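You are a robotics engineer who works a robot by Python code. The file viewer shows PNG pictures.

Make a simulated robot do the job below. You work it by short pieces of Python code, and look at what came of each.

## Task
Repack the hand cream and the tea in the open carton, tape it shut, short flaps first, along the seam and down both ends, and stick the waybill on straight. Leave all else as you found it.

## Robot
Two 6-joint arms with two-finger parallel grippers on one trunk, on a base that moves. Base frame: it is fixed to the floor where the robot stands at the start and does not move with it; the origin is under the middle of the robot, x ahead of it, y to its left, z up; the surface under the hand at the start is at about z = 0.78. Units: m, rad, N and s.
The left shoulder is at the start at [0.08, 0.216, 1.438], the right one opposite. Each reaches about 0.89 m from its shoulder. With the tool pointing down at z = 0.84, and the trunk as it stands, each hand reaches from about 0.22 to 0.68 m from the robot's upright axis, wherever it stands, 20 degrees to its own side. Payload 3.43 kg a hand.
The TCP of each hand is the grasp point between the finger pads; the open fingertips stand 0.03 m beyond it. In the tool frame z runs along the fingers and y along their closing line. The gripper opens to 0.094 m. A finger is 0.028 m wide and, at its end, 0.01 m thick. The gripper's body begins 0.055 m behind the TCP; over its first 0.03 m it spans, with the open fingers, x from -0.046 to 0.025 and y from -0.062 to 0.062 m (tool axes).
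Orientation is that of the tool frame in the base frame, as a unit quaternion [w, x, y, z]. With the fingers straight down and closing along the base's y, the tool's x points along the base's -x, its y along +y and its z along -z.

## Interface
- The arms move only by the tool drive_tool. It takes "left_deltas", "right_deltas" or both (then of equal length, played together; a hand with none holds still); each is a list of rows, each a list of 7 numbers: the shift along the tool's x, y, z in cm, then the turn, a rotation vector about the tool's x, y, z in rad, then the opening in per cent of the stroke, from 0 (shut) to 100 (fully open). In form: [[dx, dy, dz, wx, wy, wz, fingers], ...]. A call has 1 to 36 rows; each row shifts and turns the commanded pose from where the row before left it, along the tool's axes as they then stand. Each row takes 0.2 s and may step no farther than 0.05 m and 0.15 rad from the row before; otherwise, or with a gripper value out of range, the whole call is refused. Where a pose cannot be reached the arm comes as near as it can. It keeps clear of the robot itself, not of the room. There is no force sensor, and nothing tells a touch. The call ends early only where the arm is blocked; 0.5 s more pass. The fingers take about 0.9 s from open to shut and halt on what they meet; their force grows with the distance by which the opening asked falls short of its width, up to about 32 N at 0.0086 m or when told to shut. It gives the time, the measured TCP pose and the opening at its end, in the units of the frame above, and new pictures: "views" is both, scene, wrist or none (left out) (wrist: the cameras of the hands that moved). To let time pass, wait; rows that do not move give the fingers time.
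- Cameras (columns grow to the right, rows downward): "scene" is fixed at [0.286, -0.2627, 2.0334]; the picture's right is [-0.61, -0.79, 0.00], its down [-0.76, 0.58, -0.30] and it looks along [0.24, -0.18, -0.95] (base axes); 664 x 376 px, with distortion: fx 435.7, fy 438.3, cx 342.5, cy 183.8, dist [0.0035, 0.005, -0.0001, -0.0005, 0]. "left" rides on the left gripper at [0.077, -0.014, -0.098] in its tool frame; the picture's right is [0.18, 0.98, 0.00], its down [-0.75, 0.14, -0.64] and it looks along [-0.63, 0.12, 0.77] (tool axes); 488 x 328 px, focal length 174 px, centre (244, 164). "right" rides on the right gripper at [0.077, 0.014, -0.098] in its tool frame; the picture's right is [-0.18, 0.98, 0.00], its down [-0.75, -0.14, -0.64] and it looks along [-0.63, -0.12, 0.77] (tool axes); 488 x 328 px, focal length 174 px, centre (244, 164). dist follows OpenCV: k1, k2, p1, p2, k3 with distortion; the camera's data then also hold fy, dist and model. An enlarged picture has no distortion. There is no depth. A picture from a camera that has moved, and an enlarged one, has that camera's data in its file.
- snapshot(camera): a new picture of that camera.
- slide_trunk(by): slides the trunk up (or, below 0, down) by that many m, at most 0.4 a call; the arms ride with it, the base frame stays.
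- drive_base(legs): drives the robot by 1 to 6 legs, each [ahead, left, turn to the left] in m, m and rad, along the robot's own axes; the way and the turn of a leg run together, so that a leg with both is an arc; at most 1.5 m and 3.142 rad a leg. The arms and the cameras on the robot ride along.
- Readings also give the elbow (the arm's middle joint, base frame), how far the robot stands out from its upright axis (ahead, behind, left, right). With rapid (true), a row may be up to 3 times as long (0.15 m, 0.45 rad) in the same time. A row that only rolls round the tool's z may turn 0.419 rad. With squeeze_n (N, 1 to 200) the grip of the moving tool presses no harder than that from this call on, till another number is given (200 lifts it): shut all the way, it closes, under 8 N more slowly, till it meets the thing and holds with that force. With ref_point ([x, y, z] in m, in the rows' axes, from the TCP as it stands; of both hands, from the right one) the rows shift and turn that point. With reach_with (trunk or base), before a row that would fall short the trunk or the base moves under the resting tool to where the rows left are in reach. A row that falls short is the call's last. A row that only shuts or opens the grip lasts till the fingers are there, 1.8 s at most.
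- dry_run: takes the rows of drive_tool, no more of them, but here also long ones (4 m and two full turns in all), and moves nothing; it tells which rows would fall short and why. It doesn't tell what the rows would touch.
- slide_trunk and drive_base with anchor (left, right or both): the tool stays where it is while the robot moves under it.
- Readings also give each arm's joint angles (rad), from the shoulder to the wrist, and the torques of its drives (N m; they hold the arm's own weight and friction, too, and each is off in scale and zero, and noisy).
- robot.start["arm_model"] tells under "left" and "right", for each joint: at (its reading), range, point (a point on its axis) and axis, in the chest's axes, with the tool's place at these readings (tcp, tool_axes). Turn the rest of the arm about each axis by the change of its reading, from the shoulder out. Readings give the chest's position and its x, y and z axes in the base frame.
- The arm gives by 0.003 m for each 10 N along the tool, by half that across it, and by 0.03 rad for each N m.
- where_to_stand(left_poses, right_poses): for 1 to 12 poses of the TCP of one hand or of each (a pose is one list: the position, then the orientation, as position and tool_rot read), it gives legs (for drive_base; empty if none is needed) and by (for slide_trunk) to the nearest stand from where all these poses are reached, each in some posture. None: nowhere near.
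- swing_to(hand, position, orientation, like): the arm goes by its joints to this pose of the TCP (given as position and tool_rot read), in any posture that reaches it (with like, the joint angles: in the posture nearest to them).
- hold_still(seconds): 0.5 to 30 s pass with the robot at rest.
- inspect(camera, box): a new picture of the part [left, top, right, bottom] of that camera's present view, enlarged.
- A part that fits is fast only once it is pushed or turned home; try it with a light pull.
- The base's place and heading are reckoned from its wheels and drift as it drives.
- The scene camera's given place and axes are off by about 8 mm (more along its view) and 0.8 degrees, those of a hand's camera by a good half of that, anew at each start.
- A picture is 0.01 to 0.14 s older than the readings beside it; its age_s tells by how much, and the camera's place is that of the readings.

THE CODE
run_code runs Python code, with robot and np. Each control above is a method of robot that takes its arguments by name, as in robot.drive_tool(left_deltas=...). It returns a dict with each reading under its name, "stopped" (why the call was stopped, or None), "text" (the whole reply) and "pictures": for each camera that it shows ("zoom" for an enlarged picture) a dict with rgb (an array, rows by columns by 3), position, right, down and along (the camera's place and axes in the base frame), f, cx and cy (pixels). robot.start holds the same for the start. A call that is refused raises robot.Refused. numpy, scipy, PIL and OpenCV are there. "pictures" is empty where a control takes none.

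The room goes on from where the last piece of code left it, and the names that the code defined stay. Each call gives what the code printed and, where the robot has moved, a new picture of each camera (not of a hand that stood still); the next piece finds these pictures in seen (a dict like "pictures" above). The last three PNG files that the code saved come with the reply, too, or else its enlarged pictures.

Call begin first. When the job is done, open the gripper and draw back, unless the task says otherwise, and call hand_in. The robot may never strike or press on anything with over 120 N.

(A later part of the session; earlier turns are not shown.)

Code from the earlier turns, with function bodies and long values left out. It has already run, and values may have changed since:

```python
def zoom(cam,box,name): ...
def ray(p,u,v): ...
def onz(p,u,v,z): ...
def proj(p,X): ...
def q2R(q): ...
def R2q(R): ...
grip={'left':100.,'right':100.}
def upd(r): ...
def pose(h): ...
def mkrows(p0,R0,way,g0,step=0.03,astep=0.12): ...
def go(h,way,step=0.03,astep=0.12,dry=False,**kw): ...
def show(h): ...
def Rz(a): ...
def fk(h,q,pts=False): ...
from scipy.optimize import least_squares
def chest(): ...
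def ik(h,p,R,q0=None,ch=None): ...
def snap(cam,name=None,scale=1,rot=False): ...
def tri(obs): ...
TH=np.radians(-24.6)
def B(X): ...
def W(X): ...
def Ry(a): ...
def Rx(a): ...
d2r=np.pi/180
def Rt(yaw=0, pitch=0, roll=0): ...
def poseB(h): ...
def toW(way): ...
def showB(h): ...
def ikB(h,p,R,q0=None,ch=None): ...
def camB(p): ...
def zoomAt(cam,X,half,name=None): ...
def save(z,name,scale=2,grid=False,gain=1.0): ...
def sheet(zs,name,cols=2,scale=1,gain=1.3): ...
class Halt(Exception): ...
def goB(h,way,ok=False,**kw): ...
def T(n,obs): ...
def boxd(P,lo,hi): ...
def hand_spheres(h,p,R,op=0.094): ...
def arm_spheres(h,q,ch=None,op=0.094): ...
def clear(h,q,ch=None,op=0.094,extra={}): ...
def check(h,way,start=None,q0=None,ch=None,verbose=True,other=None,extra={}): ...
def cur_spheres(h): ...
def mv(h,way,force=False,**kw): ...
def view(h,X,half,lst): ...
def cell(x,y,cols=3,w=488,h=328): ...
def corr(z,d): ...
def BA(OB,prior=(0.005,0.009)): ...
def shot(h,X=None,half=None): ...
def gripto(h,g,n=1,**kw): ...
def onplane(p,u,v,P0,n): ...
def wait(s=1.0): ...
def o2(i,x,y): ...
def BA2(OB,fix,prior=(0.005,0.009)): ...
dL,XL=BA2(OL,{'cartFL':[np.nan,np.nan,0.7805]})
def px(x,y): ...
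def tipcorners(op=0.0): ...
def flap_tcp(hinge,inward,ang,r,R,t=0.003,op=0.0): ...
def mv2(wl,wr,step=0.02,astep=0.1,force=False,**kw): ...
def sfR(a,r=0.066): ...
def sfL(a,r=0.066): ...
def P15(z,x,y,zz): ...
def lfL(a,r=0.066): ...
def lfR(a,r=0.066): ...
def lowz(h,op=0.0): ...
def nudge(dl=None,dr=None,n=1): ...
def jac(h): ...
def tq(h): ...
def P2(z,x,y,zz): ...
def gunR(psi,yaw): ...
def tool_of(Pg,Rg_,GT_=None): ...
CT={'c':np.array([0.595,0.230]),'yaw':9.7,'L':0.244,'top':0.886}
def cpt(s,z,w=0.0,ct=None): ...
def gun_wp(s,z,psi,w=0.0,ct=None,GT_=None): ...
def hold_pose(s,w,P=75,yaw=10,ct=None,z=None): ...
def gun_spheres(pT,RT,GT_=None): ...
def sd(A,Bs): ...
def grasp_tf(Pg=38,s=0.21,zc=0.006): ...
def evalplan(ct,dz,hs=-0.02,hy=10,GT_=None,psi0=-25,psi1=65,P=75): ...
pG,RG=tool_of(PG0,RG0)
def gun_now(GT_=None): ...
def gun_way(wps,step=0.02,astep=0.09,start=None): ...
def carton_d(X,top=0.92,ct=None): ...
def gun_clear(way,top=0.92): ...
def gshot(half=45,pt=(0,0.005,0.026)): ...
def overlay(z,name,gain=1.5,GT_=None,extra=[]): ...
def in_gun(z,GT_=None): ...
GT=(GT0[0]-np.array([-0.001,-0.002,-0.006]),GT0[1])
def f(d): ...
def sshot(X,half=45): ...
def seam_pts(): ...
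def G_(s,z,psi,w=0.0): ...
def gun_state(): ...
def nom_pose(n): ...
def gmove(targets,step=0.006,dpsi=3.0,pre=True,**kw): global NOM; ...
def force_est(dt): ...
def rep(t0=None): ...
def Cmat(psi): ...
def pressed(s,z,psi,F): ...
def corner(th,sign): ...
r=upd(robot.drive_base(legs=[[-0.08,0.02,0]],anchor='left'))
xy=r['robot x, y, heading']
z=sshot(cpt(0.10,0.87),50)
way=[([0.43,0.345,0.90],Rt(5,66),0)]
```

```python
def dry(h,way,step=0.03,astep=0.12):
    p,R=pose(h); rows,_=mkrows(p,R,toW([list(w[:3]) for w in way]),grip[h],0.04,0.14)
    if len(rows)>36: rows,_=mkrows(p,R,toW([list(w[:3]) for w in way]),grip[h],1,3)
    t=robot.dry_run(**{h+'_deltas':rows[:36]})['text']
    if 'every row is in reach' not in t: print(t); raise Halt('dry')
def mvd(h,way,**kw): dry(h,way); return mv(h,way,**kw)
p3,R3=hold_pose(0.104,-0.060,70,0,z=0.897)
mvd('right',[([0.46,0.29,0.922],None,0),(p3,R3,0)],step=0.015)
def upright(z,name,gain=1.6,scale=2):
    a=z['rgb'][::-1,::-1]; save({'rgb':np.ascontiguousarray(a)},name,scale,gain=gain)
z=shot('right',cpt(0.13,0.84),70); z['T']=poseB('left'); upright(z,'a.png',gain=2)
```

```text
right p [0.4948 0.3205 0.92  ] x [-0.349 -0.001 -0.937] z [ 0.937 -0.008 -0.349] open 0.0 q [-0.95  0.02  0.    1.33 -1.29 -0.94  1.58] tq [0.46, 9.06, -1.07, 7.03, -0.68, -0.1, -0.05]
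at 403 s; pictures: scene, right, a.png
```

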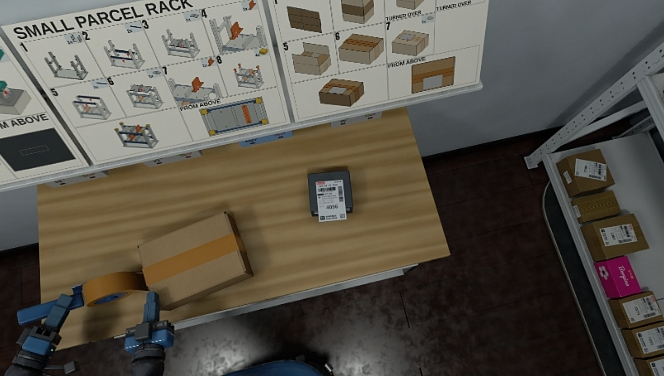

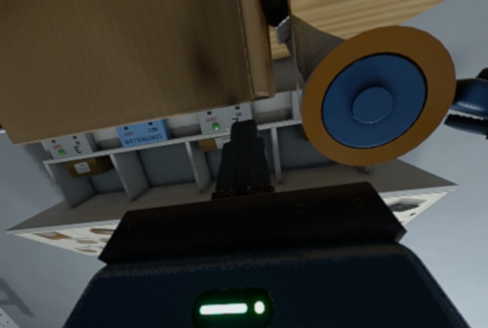

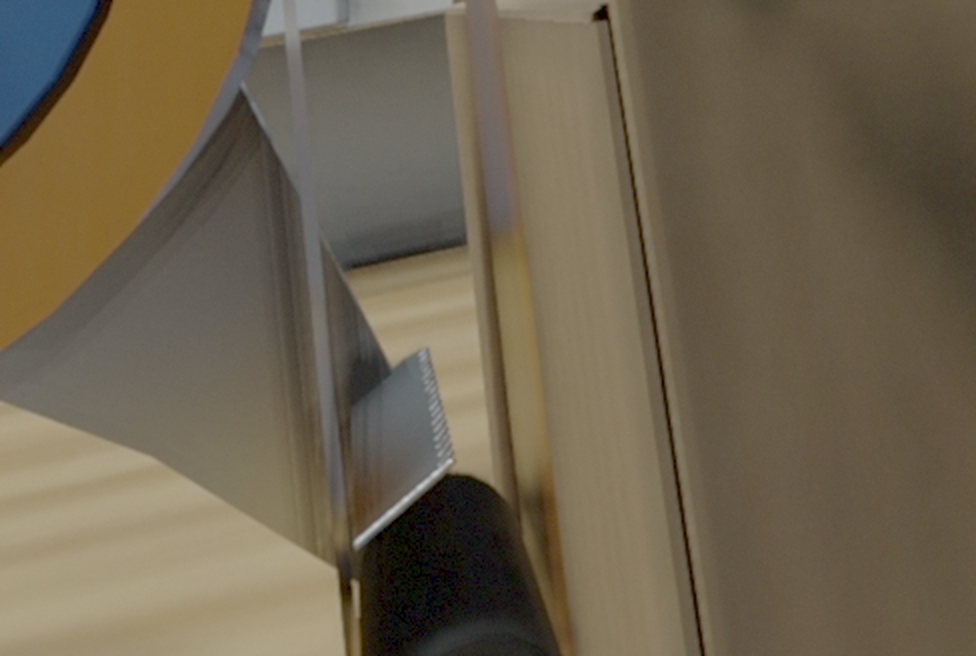

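```python
t0r=tq('right')
nudge(None,[0,0,-0.008],2); print(lowz('right'))
for i in range(8):
    nudge(None,[0,0,-0.002]); d=tq('right')-t0r; print(round(lowz('right'),4),d)
    if d[2]<-4.5: break
gs=gun_state(); NOM={k:float(gs[k]) for k in('s','z','w','psi')}; print(NOM)
def side(name,half=60,X=None):
    z=shot('right',cpt(0.13,0.83) if X is None else X,half); z['T']=poseB('left'); upright(z,name,gain=2); return z
t2=np.mean([(wait(0.5),tq('left'))[1] for i in range(2)],0)
gmove([{'s':0.1345,'w':0.001,'psi':50}],dpsi=2); rep(t2); side('a.png',85)
```

```text
0.888083743277863
0.8856 [ 0.18  1.01 -0.5  -0.07 -0.03  0.09]
0.8849 [ 0.16  0.43 -1.28  0.05 -0.04  0.1 ]
0.8848 [-0.15 -1.68 -3.12  0.78  0.07  0.06]
0.8848 [-0.89 -3.66 -5.4   1.67  0.09  0.01]
{'s': 0.1342, 'z': 0.8054, 'w': 0.0022, 'psi': 65.4}
nom {'s': 0.1345, 'z': 0.8054, 'w': 0.001, 'psi': 50} meas [0.1368, 0.8057, 0.0012, 50.1, -0.1, -0.3] op 0.0262 F {'Fs': 0.2, 'Fz': 0.9, 'Fw': -2.9}
at 409 s; pictures: scene, right, left, a.png
```

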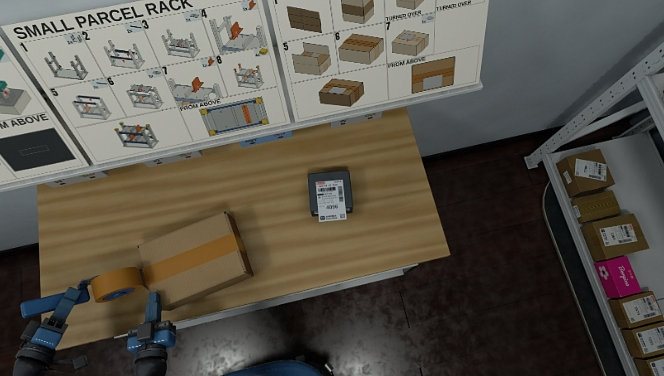

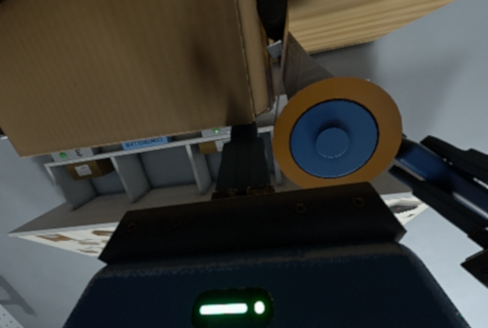

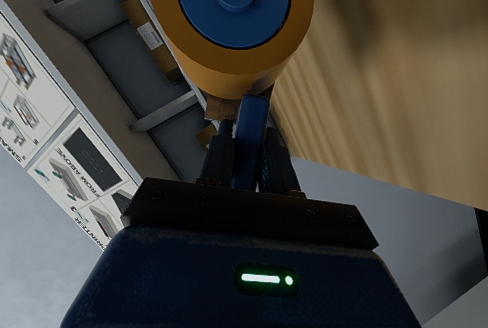

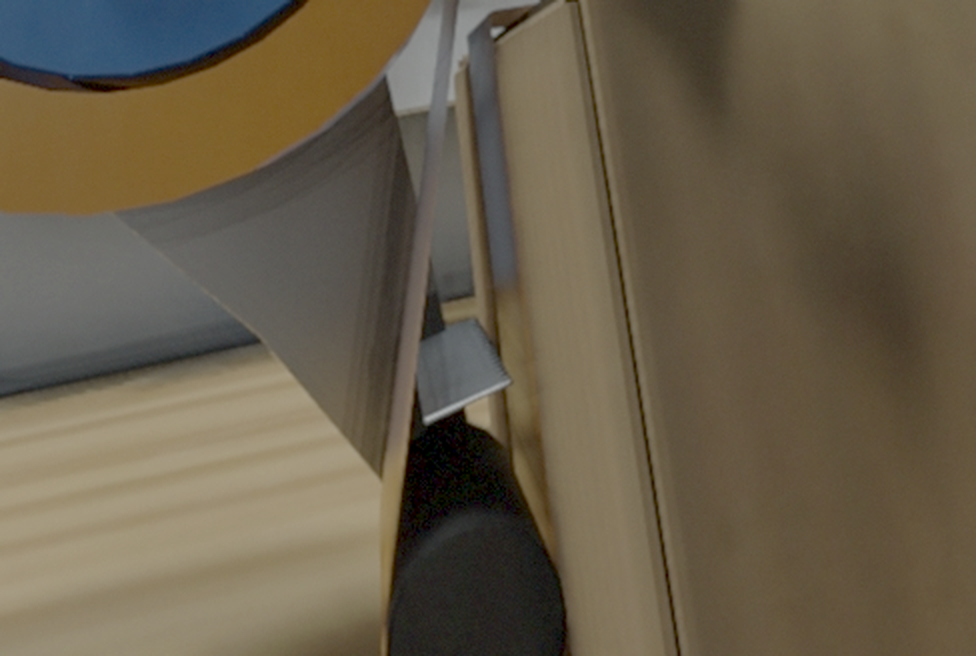

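```python
gmove([{'s':0.1335,'z':0.808,'psi':43}],dpsi=1.5); rep(t2); side('a.png',85)
gmove([{'s':0.1325,'z':0.812,'psi':38}],dpsi=1.5); rep(t2); side('b.png',85)
gmove([{'s':0.1305,'z':0.814,'psi':35}],dpsi=1.5); rep(t2); side('c.png',85)
```

```text
nom {'s': 0.1335, 'z': 0.808, 'w': 0.001, 'psi': 43} meas [0.1385, 0.809, -0.0, 42.6, 0.3, -0.5] op 0.0262 F {'Fs': 2.7, 'Fz': 3.2, 'Fw': -4.2}
nom {'s': 0.1325, 'z': 0.812, 'w': 0.001, 'psi': 38} meas [0.1399, 0.8124, 0.001, 37.0, 0.1, -0.6] op 0.0262 F {'Fs': 3.7, 'Fz': 3.5, 'Fw': -5.6}
nom {'s': 0.1305, 'z': 0.814, 'w': 0.001, 'psi': 35} meas [0.1382, 0.815, 0.0006, 34.0, 0.3, -0.4] op 0.0262 F {'Fs': 4.3, 'Fz': 5.4, 'Fw': -8.4}
at 413 s; pictures: scene, left, a.png, b.png, c.png
```

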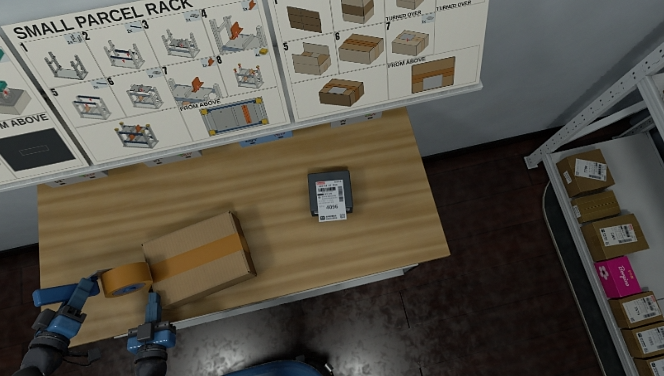

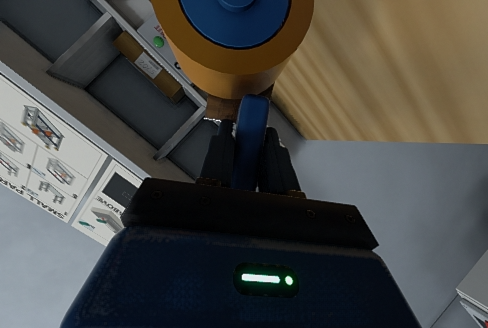

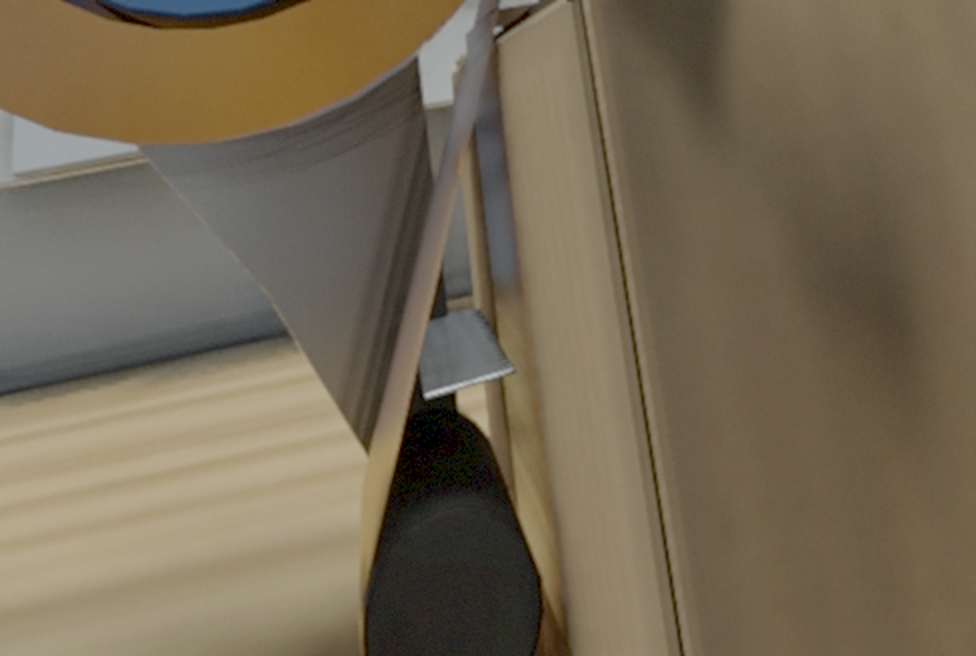

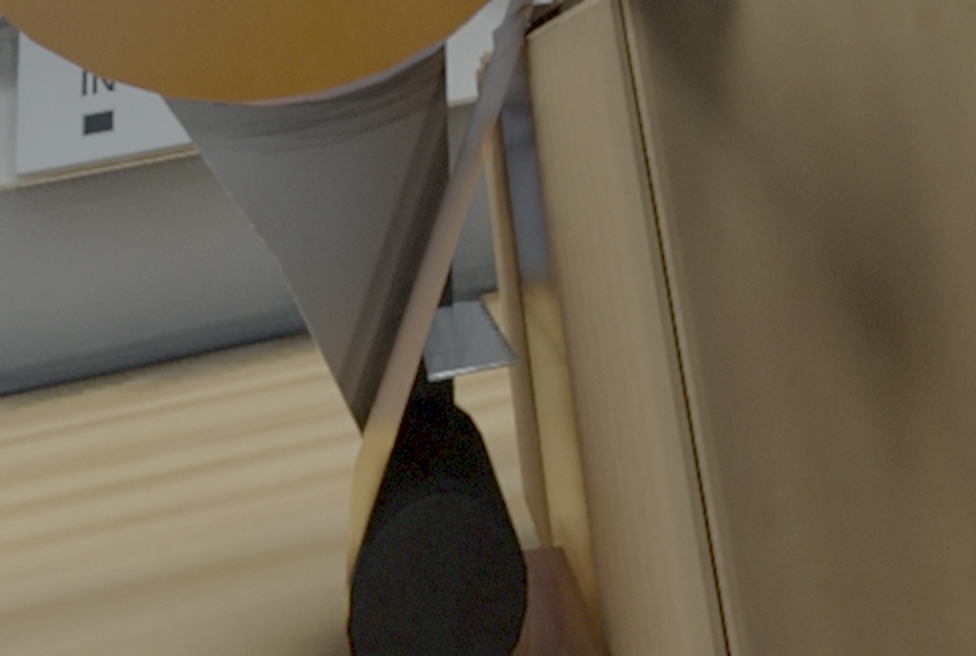

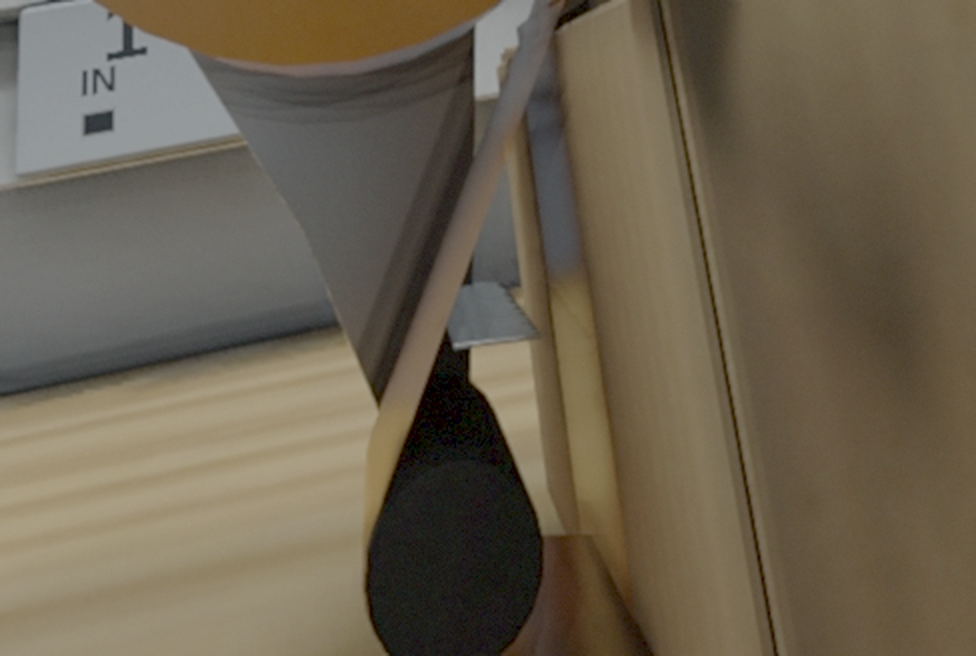

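```python
gmove([{'s':0.1365}],step=0.002); rep(t2)
z=sshot(cpt(0.0,0.87),75); overlay(z,'a.png',extra=seam_pts()+[cpt(a,0.883,b) for a in(-0.122,0.122) for b in(-0.0865,0.0865)]); zS=z
w=side('b.png',130,cpt(0.13,0.87))
```

```text
nom {'s': 0.1365, 'z': 0.814, 'w': 0.001, 'psi': 35} meas [0.135, 0.8142, -0.0007, 35.3, 0.2, -0.2] op 0.0262 F {'Fs': -0.0, 'Fz': 2.8, 'Fw': -7.8}
at 414 s; pictures: scene, a.png, b.png
```

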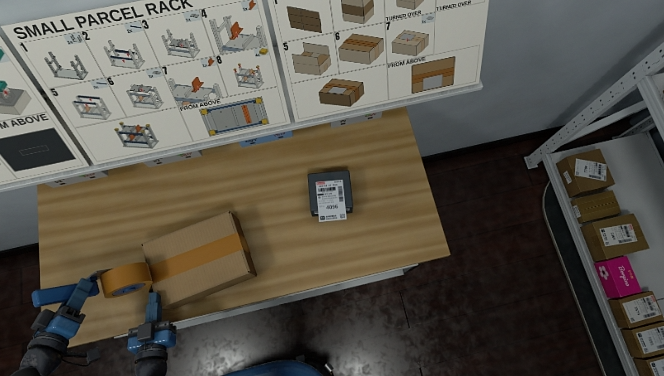

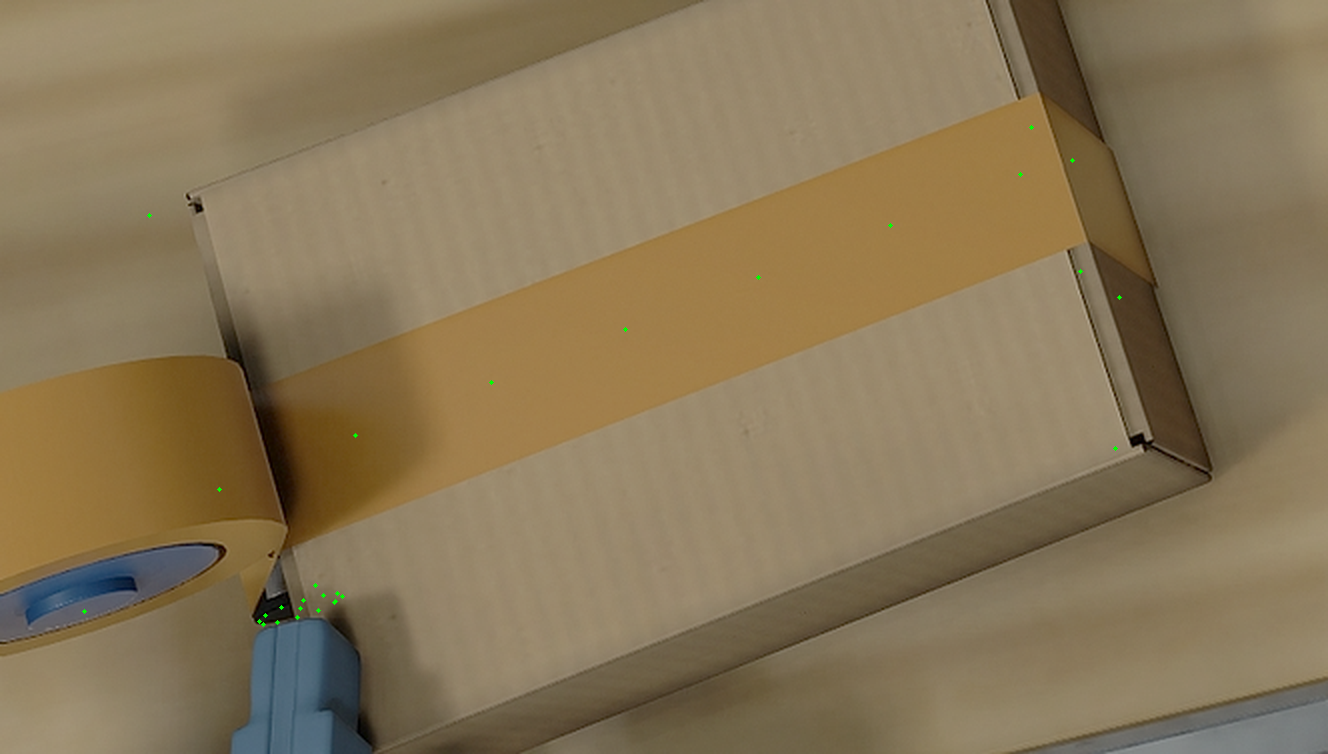

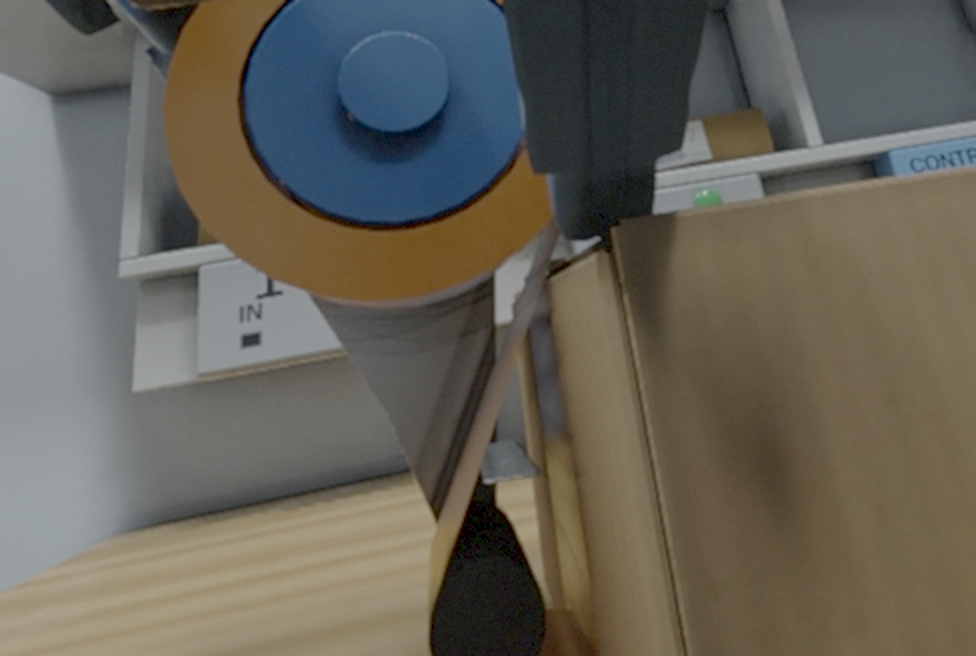

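```python
def fit_ct(obs,ct0):
    def f(x):
        ct={**ct0,'c':x[:2],'yaw':x[2]}
        return np.concatenate([proj(z,cpt(s,zz,w,ct))-[u/2,v/2] for z,u,v,(s,zz,w) in obs])
    s_=least_squares(f,np.r_[ct0['c'],ct0['yaw']]); print(s_.x,s_.fun.round(1)); return {**ct0,'c':s_.x[:2],'yaw':float(s_.x[2])}
CT=fit_ct([(zS,188,195,(0.122,0.883,0.0865)),(zS,1147,445,(-0.122,0.883,-0.0865)),(zS,1065,168,(-0.123,0.886,0))],CT)
print(gun_state())
pr,Rr=poseB('right')
mv('right',[(pr+[0,0,0.010],None,0,0.004)])
p3,R3=hold_pose(0.104,-0.050,70,-2,z=0.892)
mvd('right',[(p3,R3,0)],step=0.008); t0r=tq('right')
for i in range(9):
    nudge(None,[0,0,-0.002]); d=tq('right')-t0r; print(round(lowz('right'),4),d)
    if d[2]<-6: break
gs=gun_state(); NOM={k:float(gs[k]) for k in('s','z','w','psi')}; print(NOM)
w=side('b.png',100,cpt(0.13,0.84))
```

```text
[0.5963 0.2164 8.6087] [ 0.5 -0.2  1.   0.2 -1.5  0. ]
{'s': np.float64(0.1461), 'z': np.float64(0.8142), 'w': np.float64(-0.0025), 'psi': np.float64(35.2), 'skew': np.float64(-0.9), 'cant': np.float64(-0.2)}
right p [0.4944 0.3206 0.9151] x [-0.349  0.001 -0.937] z [ 0.937 -0.006 -0.349] open 0.0 q [-0.95  0.03  0.    1.3  -1.3  -0.93  1.6 ] tq [-0.34, 9.53, -0.96, 6.29, -0.82, -0.22, 0.02]
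right p [0.508  0.3121 0.9139] x [-0.345  0.007 -0.939] z [ 0.938 -0.027 -0.345] open 0.0 q [-0.91  0.04  0.    1.29 -1.31 -0.92  1.61] tq [0.18, 10.29, -1.15, 6.36, -0.75, -0.19, 0.01]
0.8878 [ 0.44  0.15  0.15 -0.04  0.08  0.02]
0.8855 [ 0.54  0.05 -0.03 -0.07  0.08  0.02]
0.8845 [ 0.09 -1.7  -0.3   0.24 -0.05 -0.06]
0.8845 [-0.34 -2.16 -2.19  0.78  0.08  0.  ]
0.8842 [-0.2  -4.55 -3.97  1.54  0.29 -0.01]
0.8841 [-0.62 -6.26 -5.88  2.21  0.38 -0.02]
0.8832 [-0.77 -7.82 -7.69  2.79  0.42 -0.01]
{'s': 0.1494, 'z': 0.8128, 'w': -0.0023, 'psi': 34.5}
at 419 s; pictures: scene, right, b.png
```

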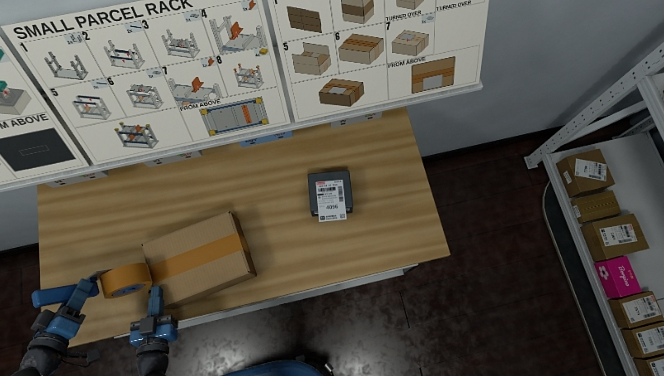

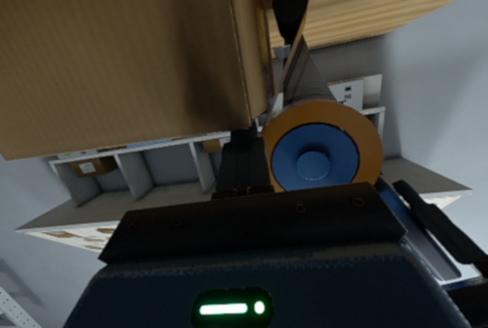

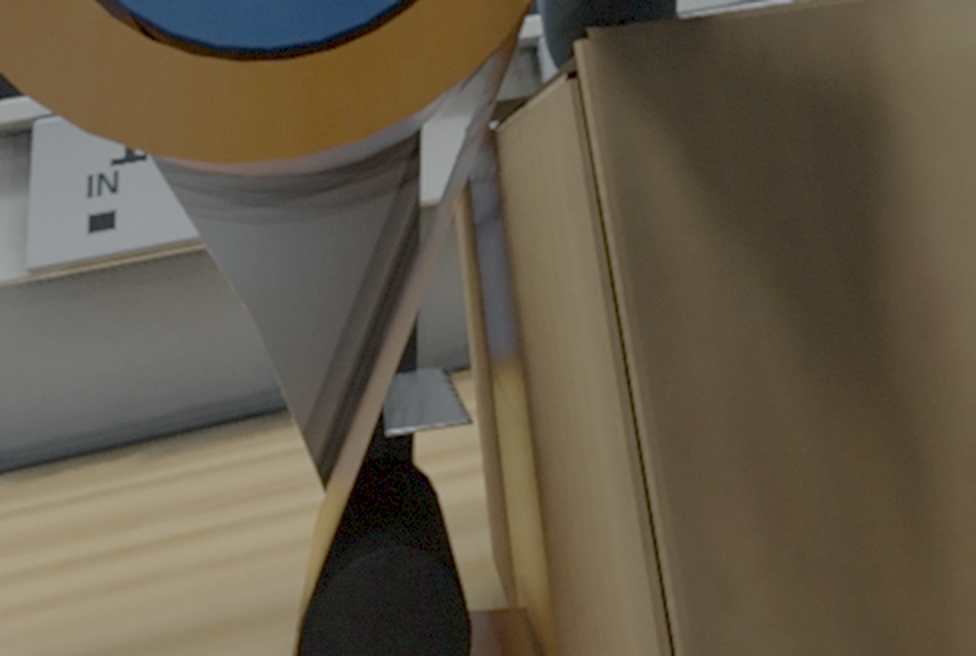

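```python
gmove([{'s':0.152,'w':0.0,'psi':38}],step=0.003); rep()
gmove([{'s':0.146,'z':0.832,'psi':39}],step=0.003); rep(); side('a.png',90,cpt(0.13,0.84))
t2=np.mean([(wait(0.5),tq('left'))[1] for i in range(2)],0)
for s in(0.142,0.139,0.136,0.134):
    gmove([{'s':s}],step=0.002); rep(t2)
side('b.png',90,cpt(0.13,0.84))
```

```text
nom {'s': 0.152, 'z': 0.8128, 'w': 0.0, 'psi': 38} meas [0.1528, 0.8145, 0.0005, 38.2, -0.6, -0.5] op 0.0262 F [-0.77 10.37  8.6   0.9   1.52  0.19]
nom {'s': 0.146, 'z': 0.832, 'w': 0.0, 'psi': 39} meas [0.1456, 0.8341, -0.0004, 39.3, -0.7, -0.3] op 0.0262 F [-0.2  10.68  8.09  0.97  1.54  0.15]
nom {'s': 0.142, 'z': 0.832, 'w': 0.0, 'psi': 39} meas [0.1416, 0.835, -0.0001, 39.3, -0.9, -0.4] op 0.0262 F {'Fs': -0.3, 'Fz': -0.6, 'Fw': 0.2}
nom {'s': 0.139, 'z': 0.832, 'w': 0.0, 'psi': 39} meas [0.1401, 0.8341, -0.0004, 39.2, -0.7, -0.4] op 0.0262 F {'Fs': -0.1, 'Fz': -0.2, 'Fw': 0.3}
nom {'s': 0.136, 'z': 0.832, 'w': 0.0, 'psi': 39} meas [0.139, 0.8339, 0.0003, 38.7, -0.7, -0.3] op 0.0262 F {'Fs': 2.8, 'Fz': 1.7, 'Fw': -1.3}
nom {'s': 0.134, 'z': 0.832, 'w': 0.0, 'psi': 39} meas [0.1383, 0.8324, -0.0005, 38.2, -0.6, -0.4] op 0.0262 F {'Fs': 4.5, 'Fz': 2.6, 'Fw': -1.0}
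at 425 s; pictures: scene, left, a.png, b.png
```

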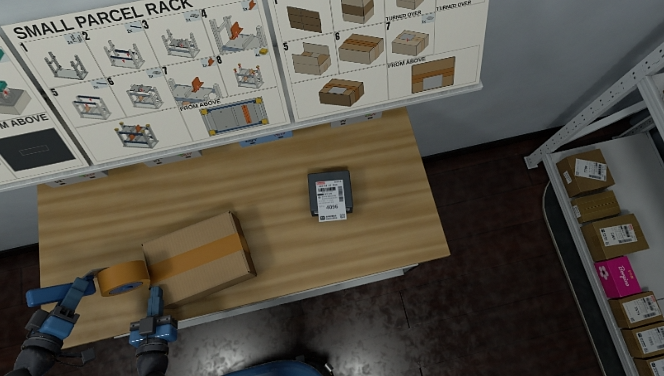

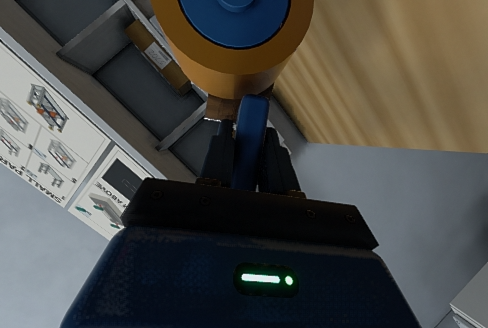

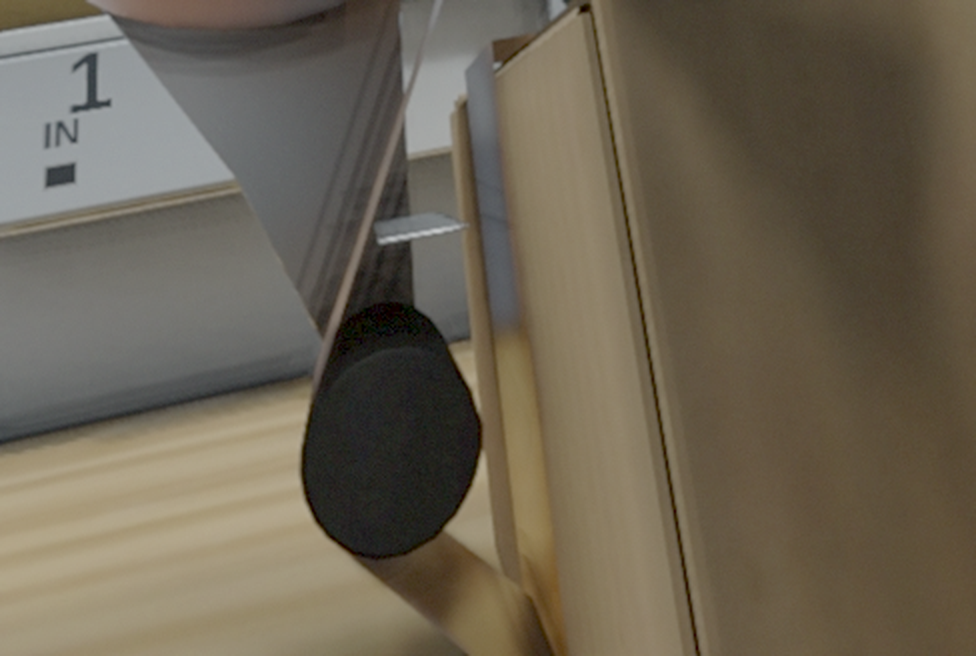

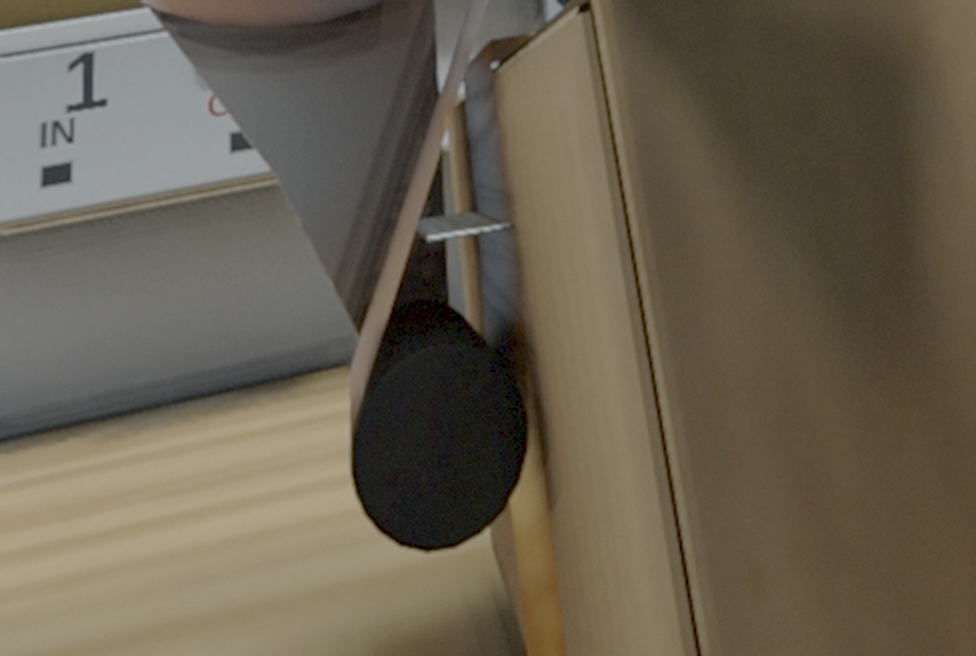

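```python
side('a.png',50,cpt(0.128,0.845,-0.024))
gmove([{'s':0.143}],step=0.002); rep(t2)
side('b.png',60,cpt(0.128,0.84,-0.024))
```

```text
nom {'s': 0.143, 'z': 0.832, 'w': 0.0, 'psi': 39} meas [0.1423, 0.8339, 0.0003, 39.3, -0.8, -0.4] op 0.0262 F {'Fs': 0.6, 'Fz': 0.9, 'Fw': -0.7}
at 427 s; pictures: scene, left, a.png, b.png
```

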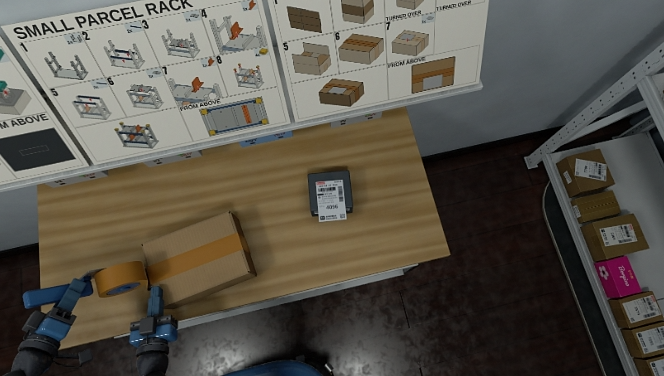

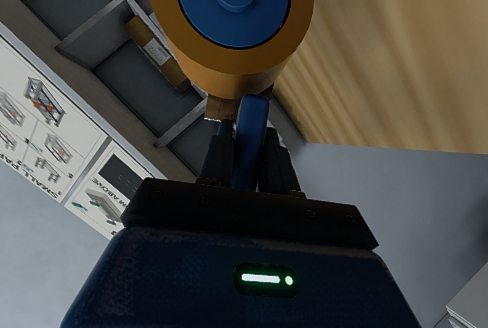

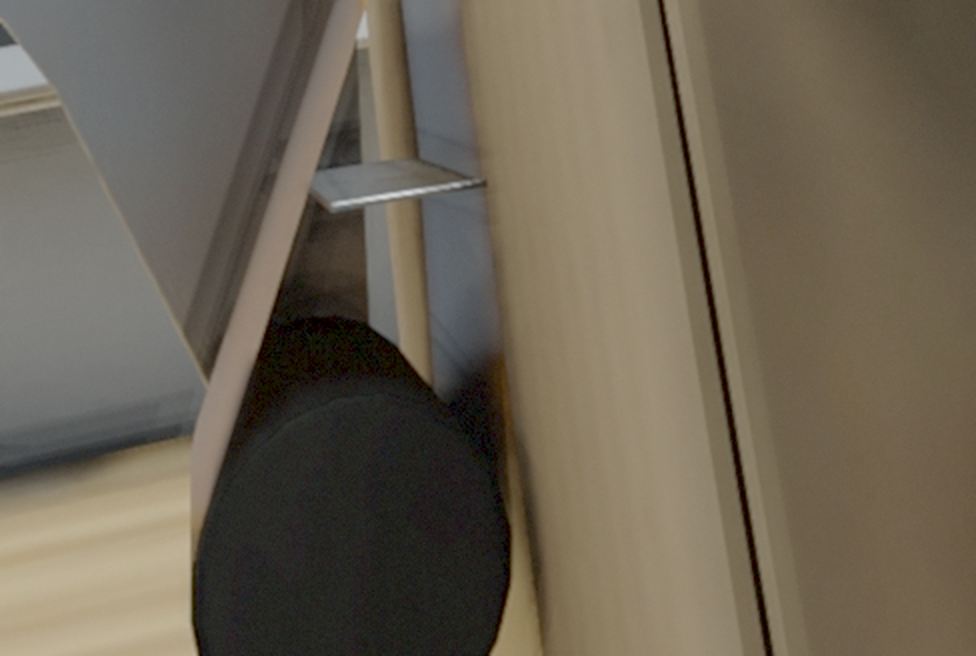

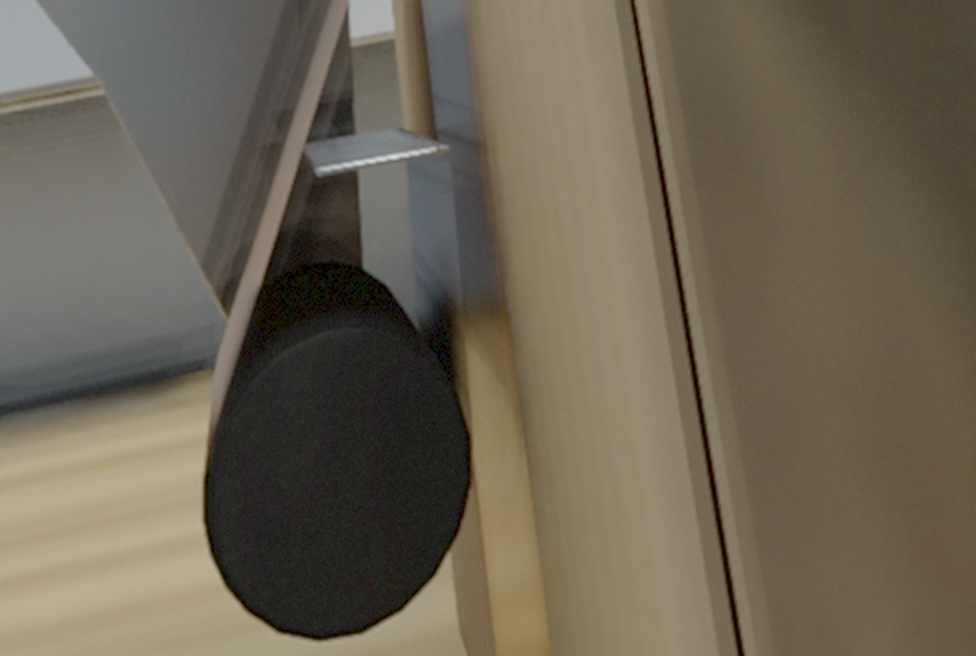

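```python
gmove([{'s':0.16,'z':0.835,'psi':42}],step=0.004); side('a.png',90,cpt(0.135,0.84))
gmove([{'s':0.22,'z':0.86,'psi':50}],step=0.012)
z=side('b.png',100,cpt(0.135,0.84))
```

```text
at 430 s; pictures: scene, left, a.png, b.png
```

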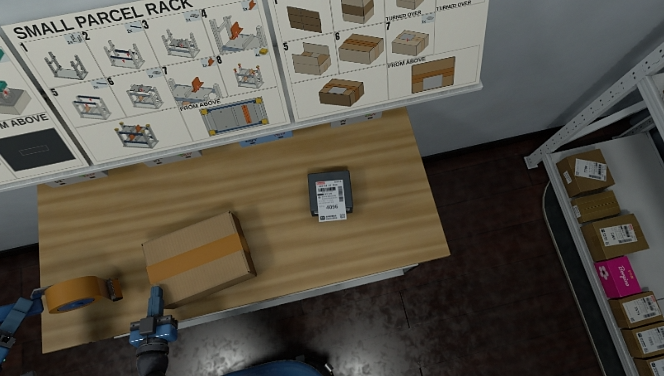

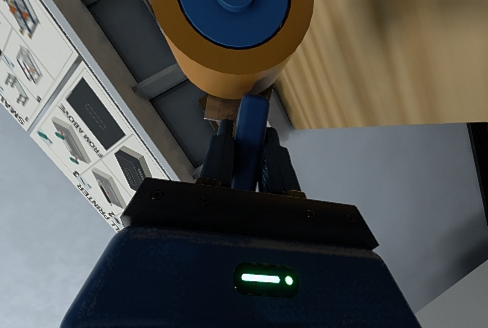

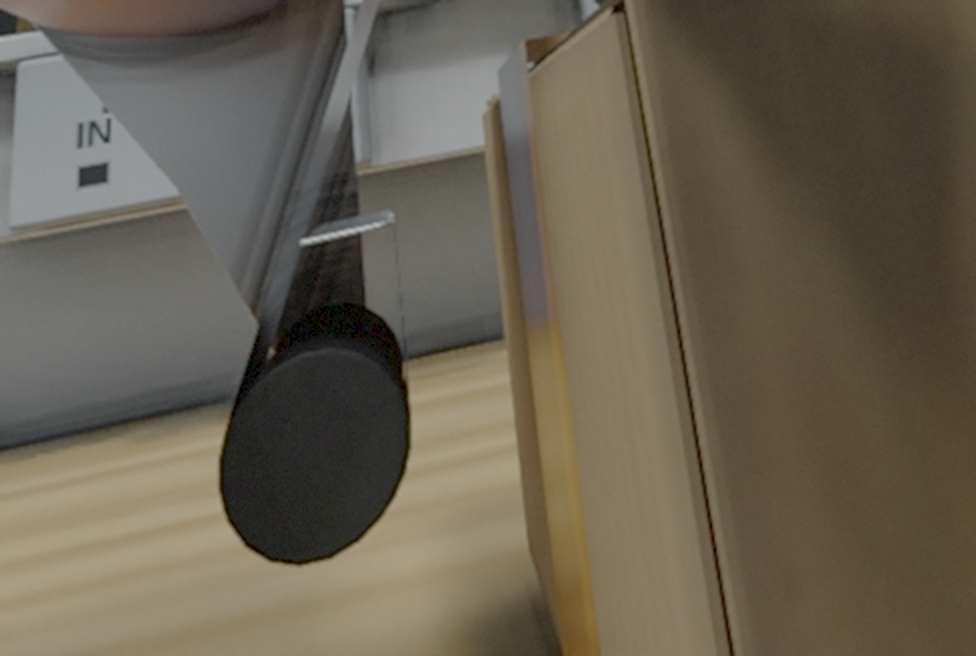

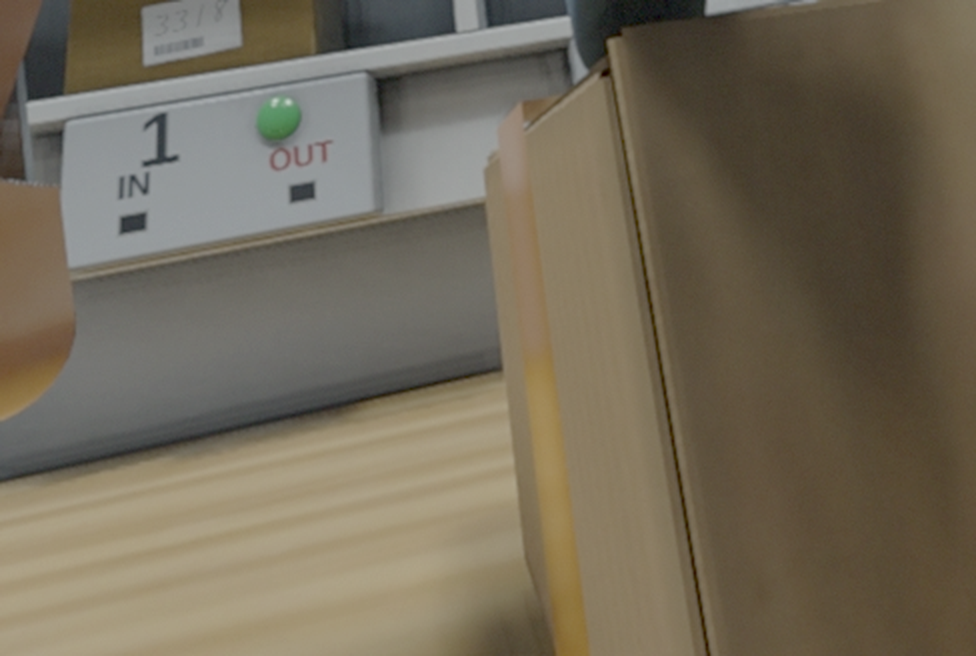

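```python
pr,Rr=poseB('right')
mvd('right',[(pr+[0,0,0.025],None,0,0.006),([0.50,0.24,0.95],Rt(10,65),0)])
Pn,Rn=gun_now()
Rback=RG@GT[1].T; Pback=pG-Rback@GT[0]; print(Pback)
wps=[([0.58,0.48,0.94],gunR(70,9.7)),(Pback+[-0.02,0.01,0.10],Rback),(Pback+[0,0,0.03],Rback)]
way=gun_way(wps); print(len(way),gun_clear(way,0.886)); check('left',way,other=cur_spheres('right'))
dry('left',way[::2])
mv('left',way,astep=0.14)
z=sshot([0.68,0.55,0.83],70); 
overlay(z,'a.png',extra=[XL['hub'],XL['hrear'],XL['plate']])
```

```text
right p [0.5014 0.2371 0.9424] x [-0.438 -0.075 -0.896] z [ 0.882  0.155 -0.444] open 0.0 q [-0.65 -0.21  0.    1.7  -0.83 -0.6   0.96] tq [-0.09, 6.23, -1.23, 7.72, -0.49, 0.45, -0.05]
[0.826 0.507 0.804]
34 {'shelf': 0.175, 'rack': 0.035, 'bench': 0.017, 'carton': 0.096, 'right': 0.173}
check left err 0.0000 margin 0.09 jump 0.19 {'shelf': 0.186, 'rack': 0.226, 'bench': 0.036, 'other': 0.178} qend [ 0.16  0.16  0.    1.21  0.15 -0.72  2.91]
left p [0.6143 0.5352 0.8457] x [0.79  0.022 0.613] z [ 0.613  0.003 -0.79 ] open 0.0262 q [ 0.15  0.15  0.    1.23  0.15 -0.74  2.91] tq [-0.18, 16.9, -0.73, 7.99, 0.06, 1.65, -0.13]
at 440 s; pictures: scene, right, left, a.png
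```

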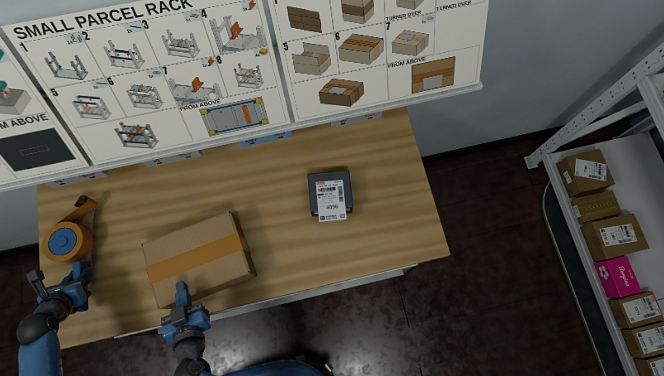

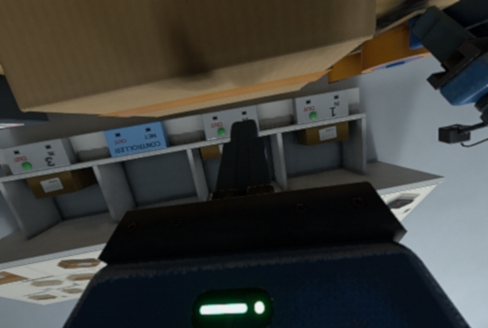

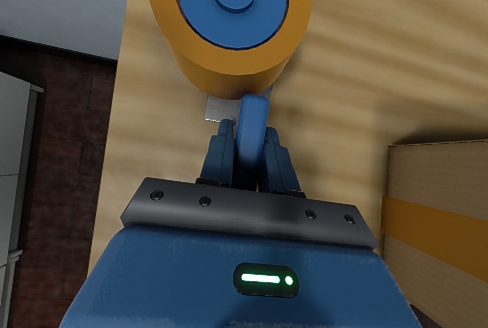

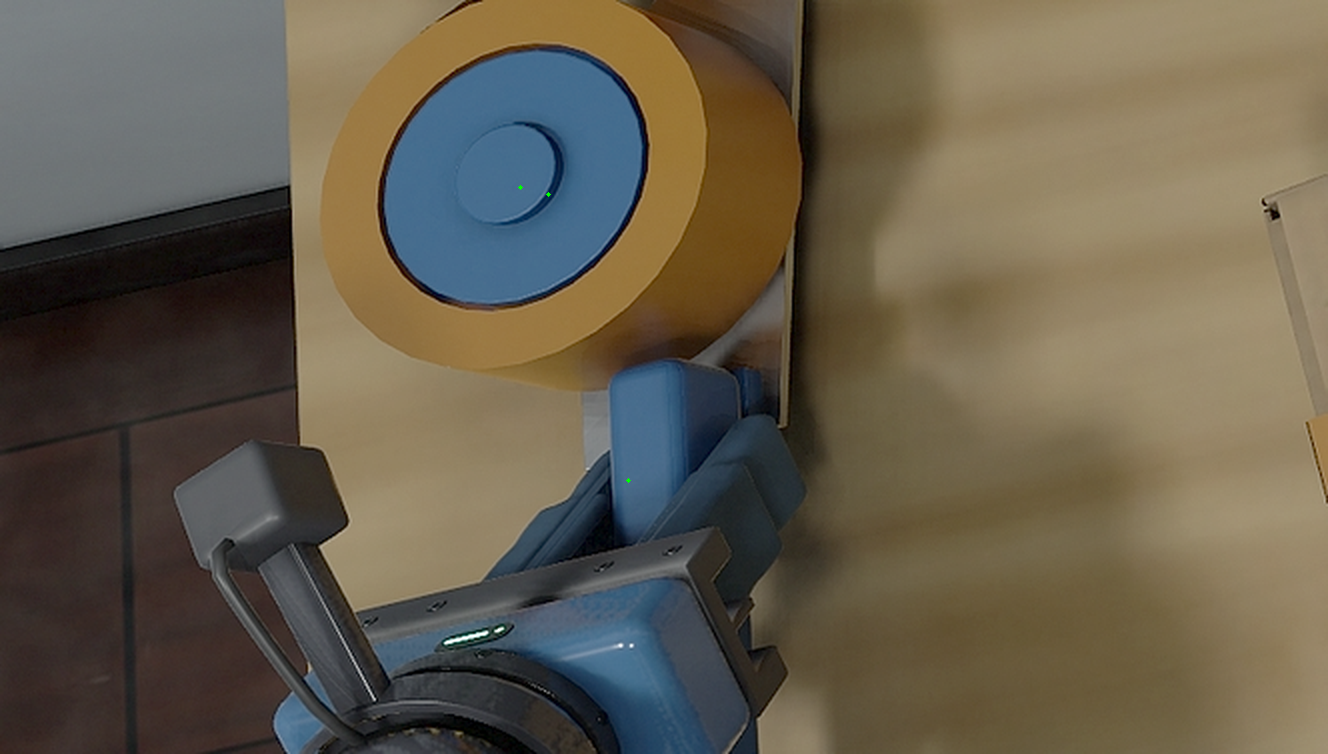

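```python
t3=tq('left')
mv('left',[(pG+[0,0,0.008],RG,0)],step=0.006); print(tq('left')-t3)
for i in range(5):
    nudge([0,0,-0.002],None); d=tq('left')-t3; print(poseB('left')[0],d)
    if d[2]<-1.9 or poseB('left')[0][2]<0.8155: break
gripto('left',60)
p,R=poseB('left')
mv('left',[(p-R[:,2]*0.03+[0,0,0.01],None,60,0.01),(p-R[:,2]*0.06+[0,0,0.05],None,100)])
z=shot('left',cpt(0.122,0.84),90); save(z,'b.png',gain=1.4)
```

```text
left p [0.6163 0.5383 0.8257] x [0.787 0.011 0.617] z [ 0.617  0.016 -0.787] open 0.0262 q [ 0.16  0.18  0.    1.12  0.15 -0.65  2.9 ] tq [-0.08, 17.03, -0.6, 7.89, 0.07, 1.65, -0.15]
[ 0.1   0.13 -0.1   0.01  0.   -0.02]
[0.616  0.5392 0.8231] [-0.19  1.03  0.11 -0.01  0.06 -0.03]
[0.6168 0.5381 0.8211] [-0.36  1.19 -0.44  0.03  0.13 -0.05]
[0.616  0.5376 0.8208] [ 0.13  0.4  -1.15 -0.28 -0.58  0.08]
[0.6169 0.539  0.8186] [ 0.2  -1.79 -1.79 -0.13 -0.62 -0.08]
[0.616  0.5387 0.8171] [-0.26 -3.76 -3.96 -0.41 -1.68  0.11]
left opening 0.0564
left p [0.5774 0.539  0.9131] x [0.787 0.011 0.617] z [ 0.617  0.014 -0.787] open 0.0941 q [ 0.18  0.02  0.    1.61  0.13 -0.97  2.93] tq [-0.26, 12.68, -0.74, 5.79, 0.03, 0.86, -0.12]
at 447 s; pictures: scene, left, b.png
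```

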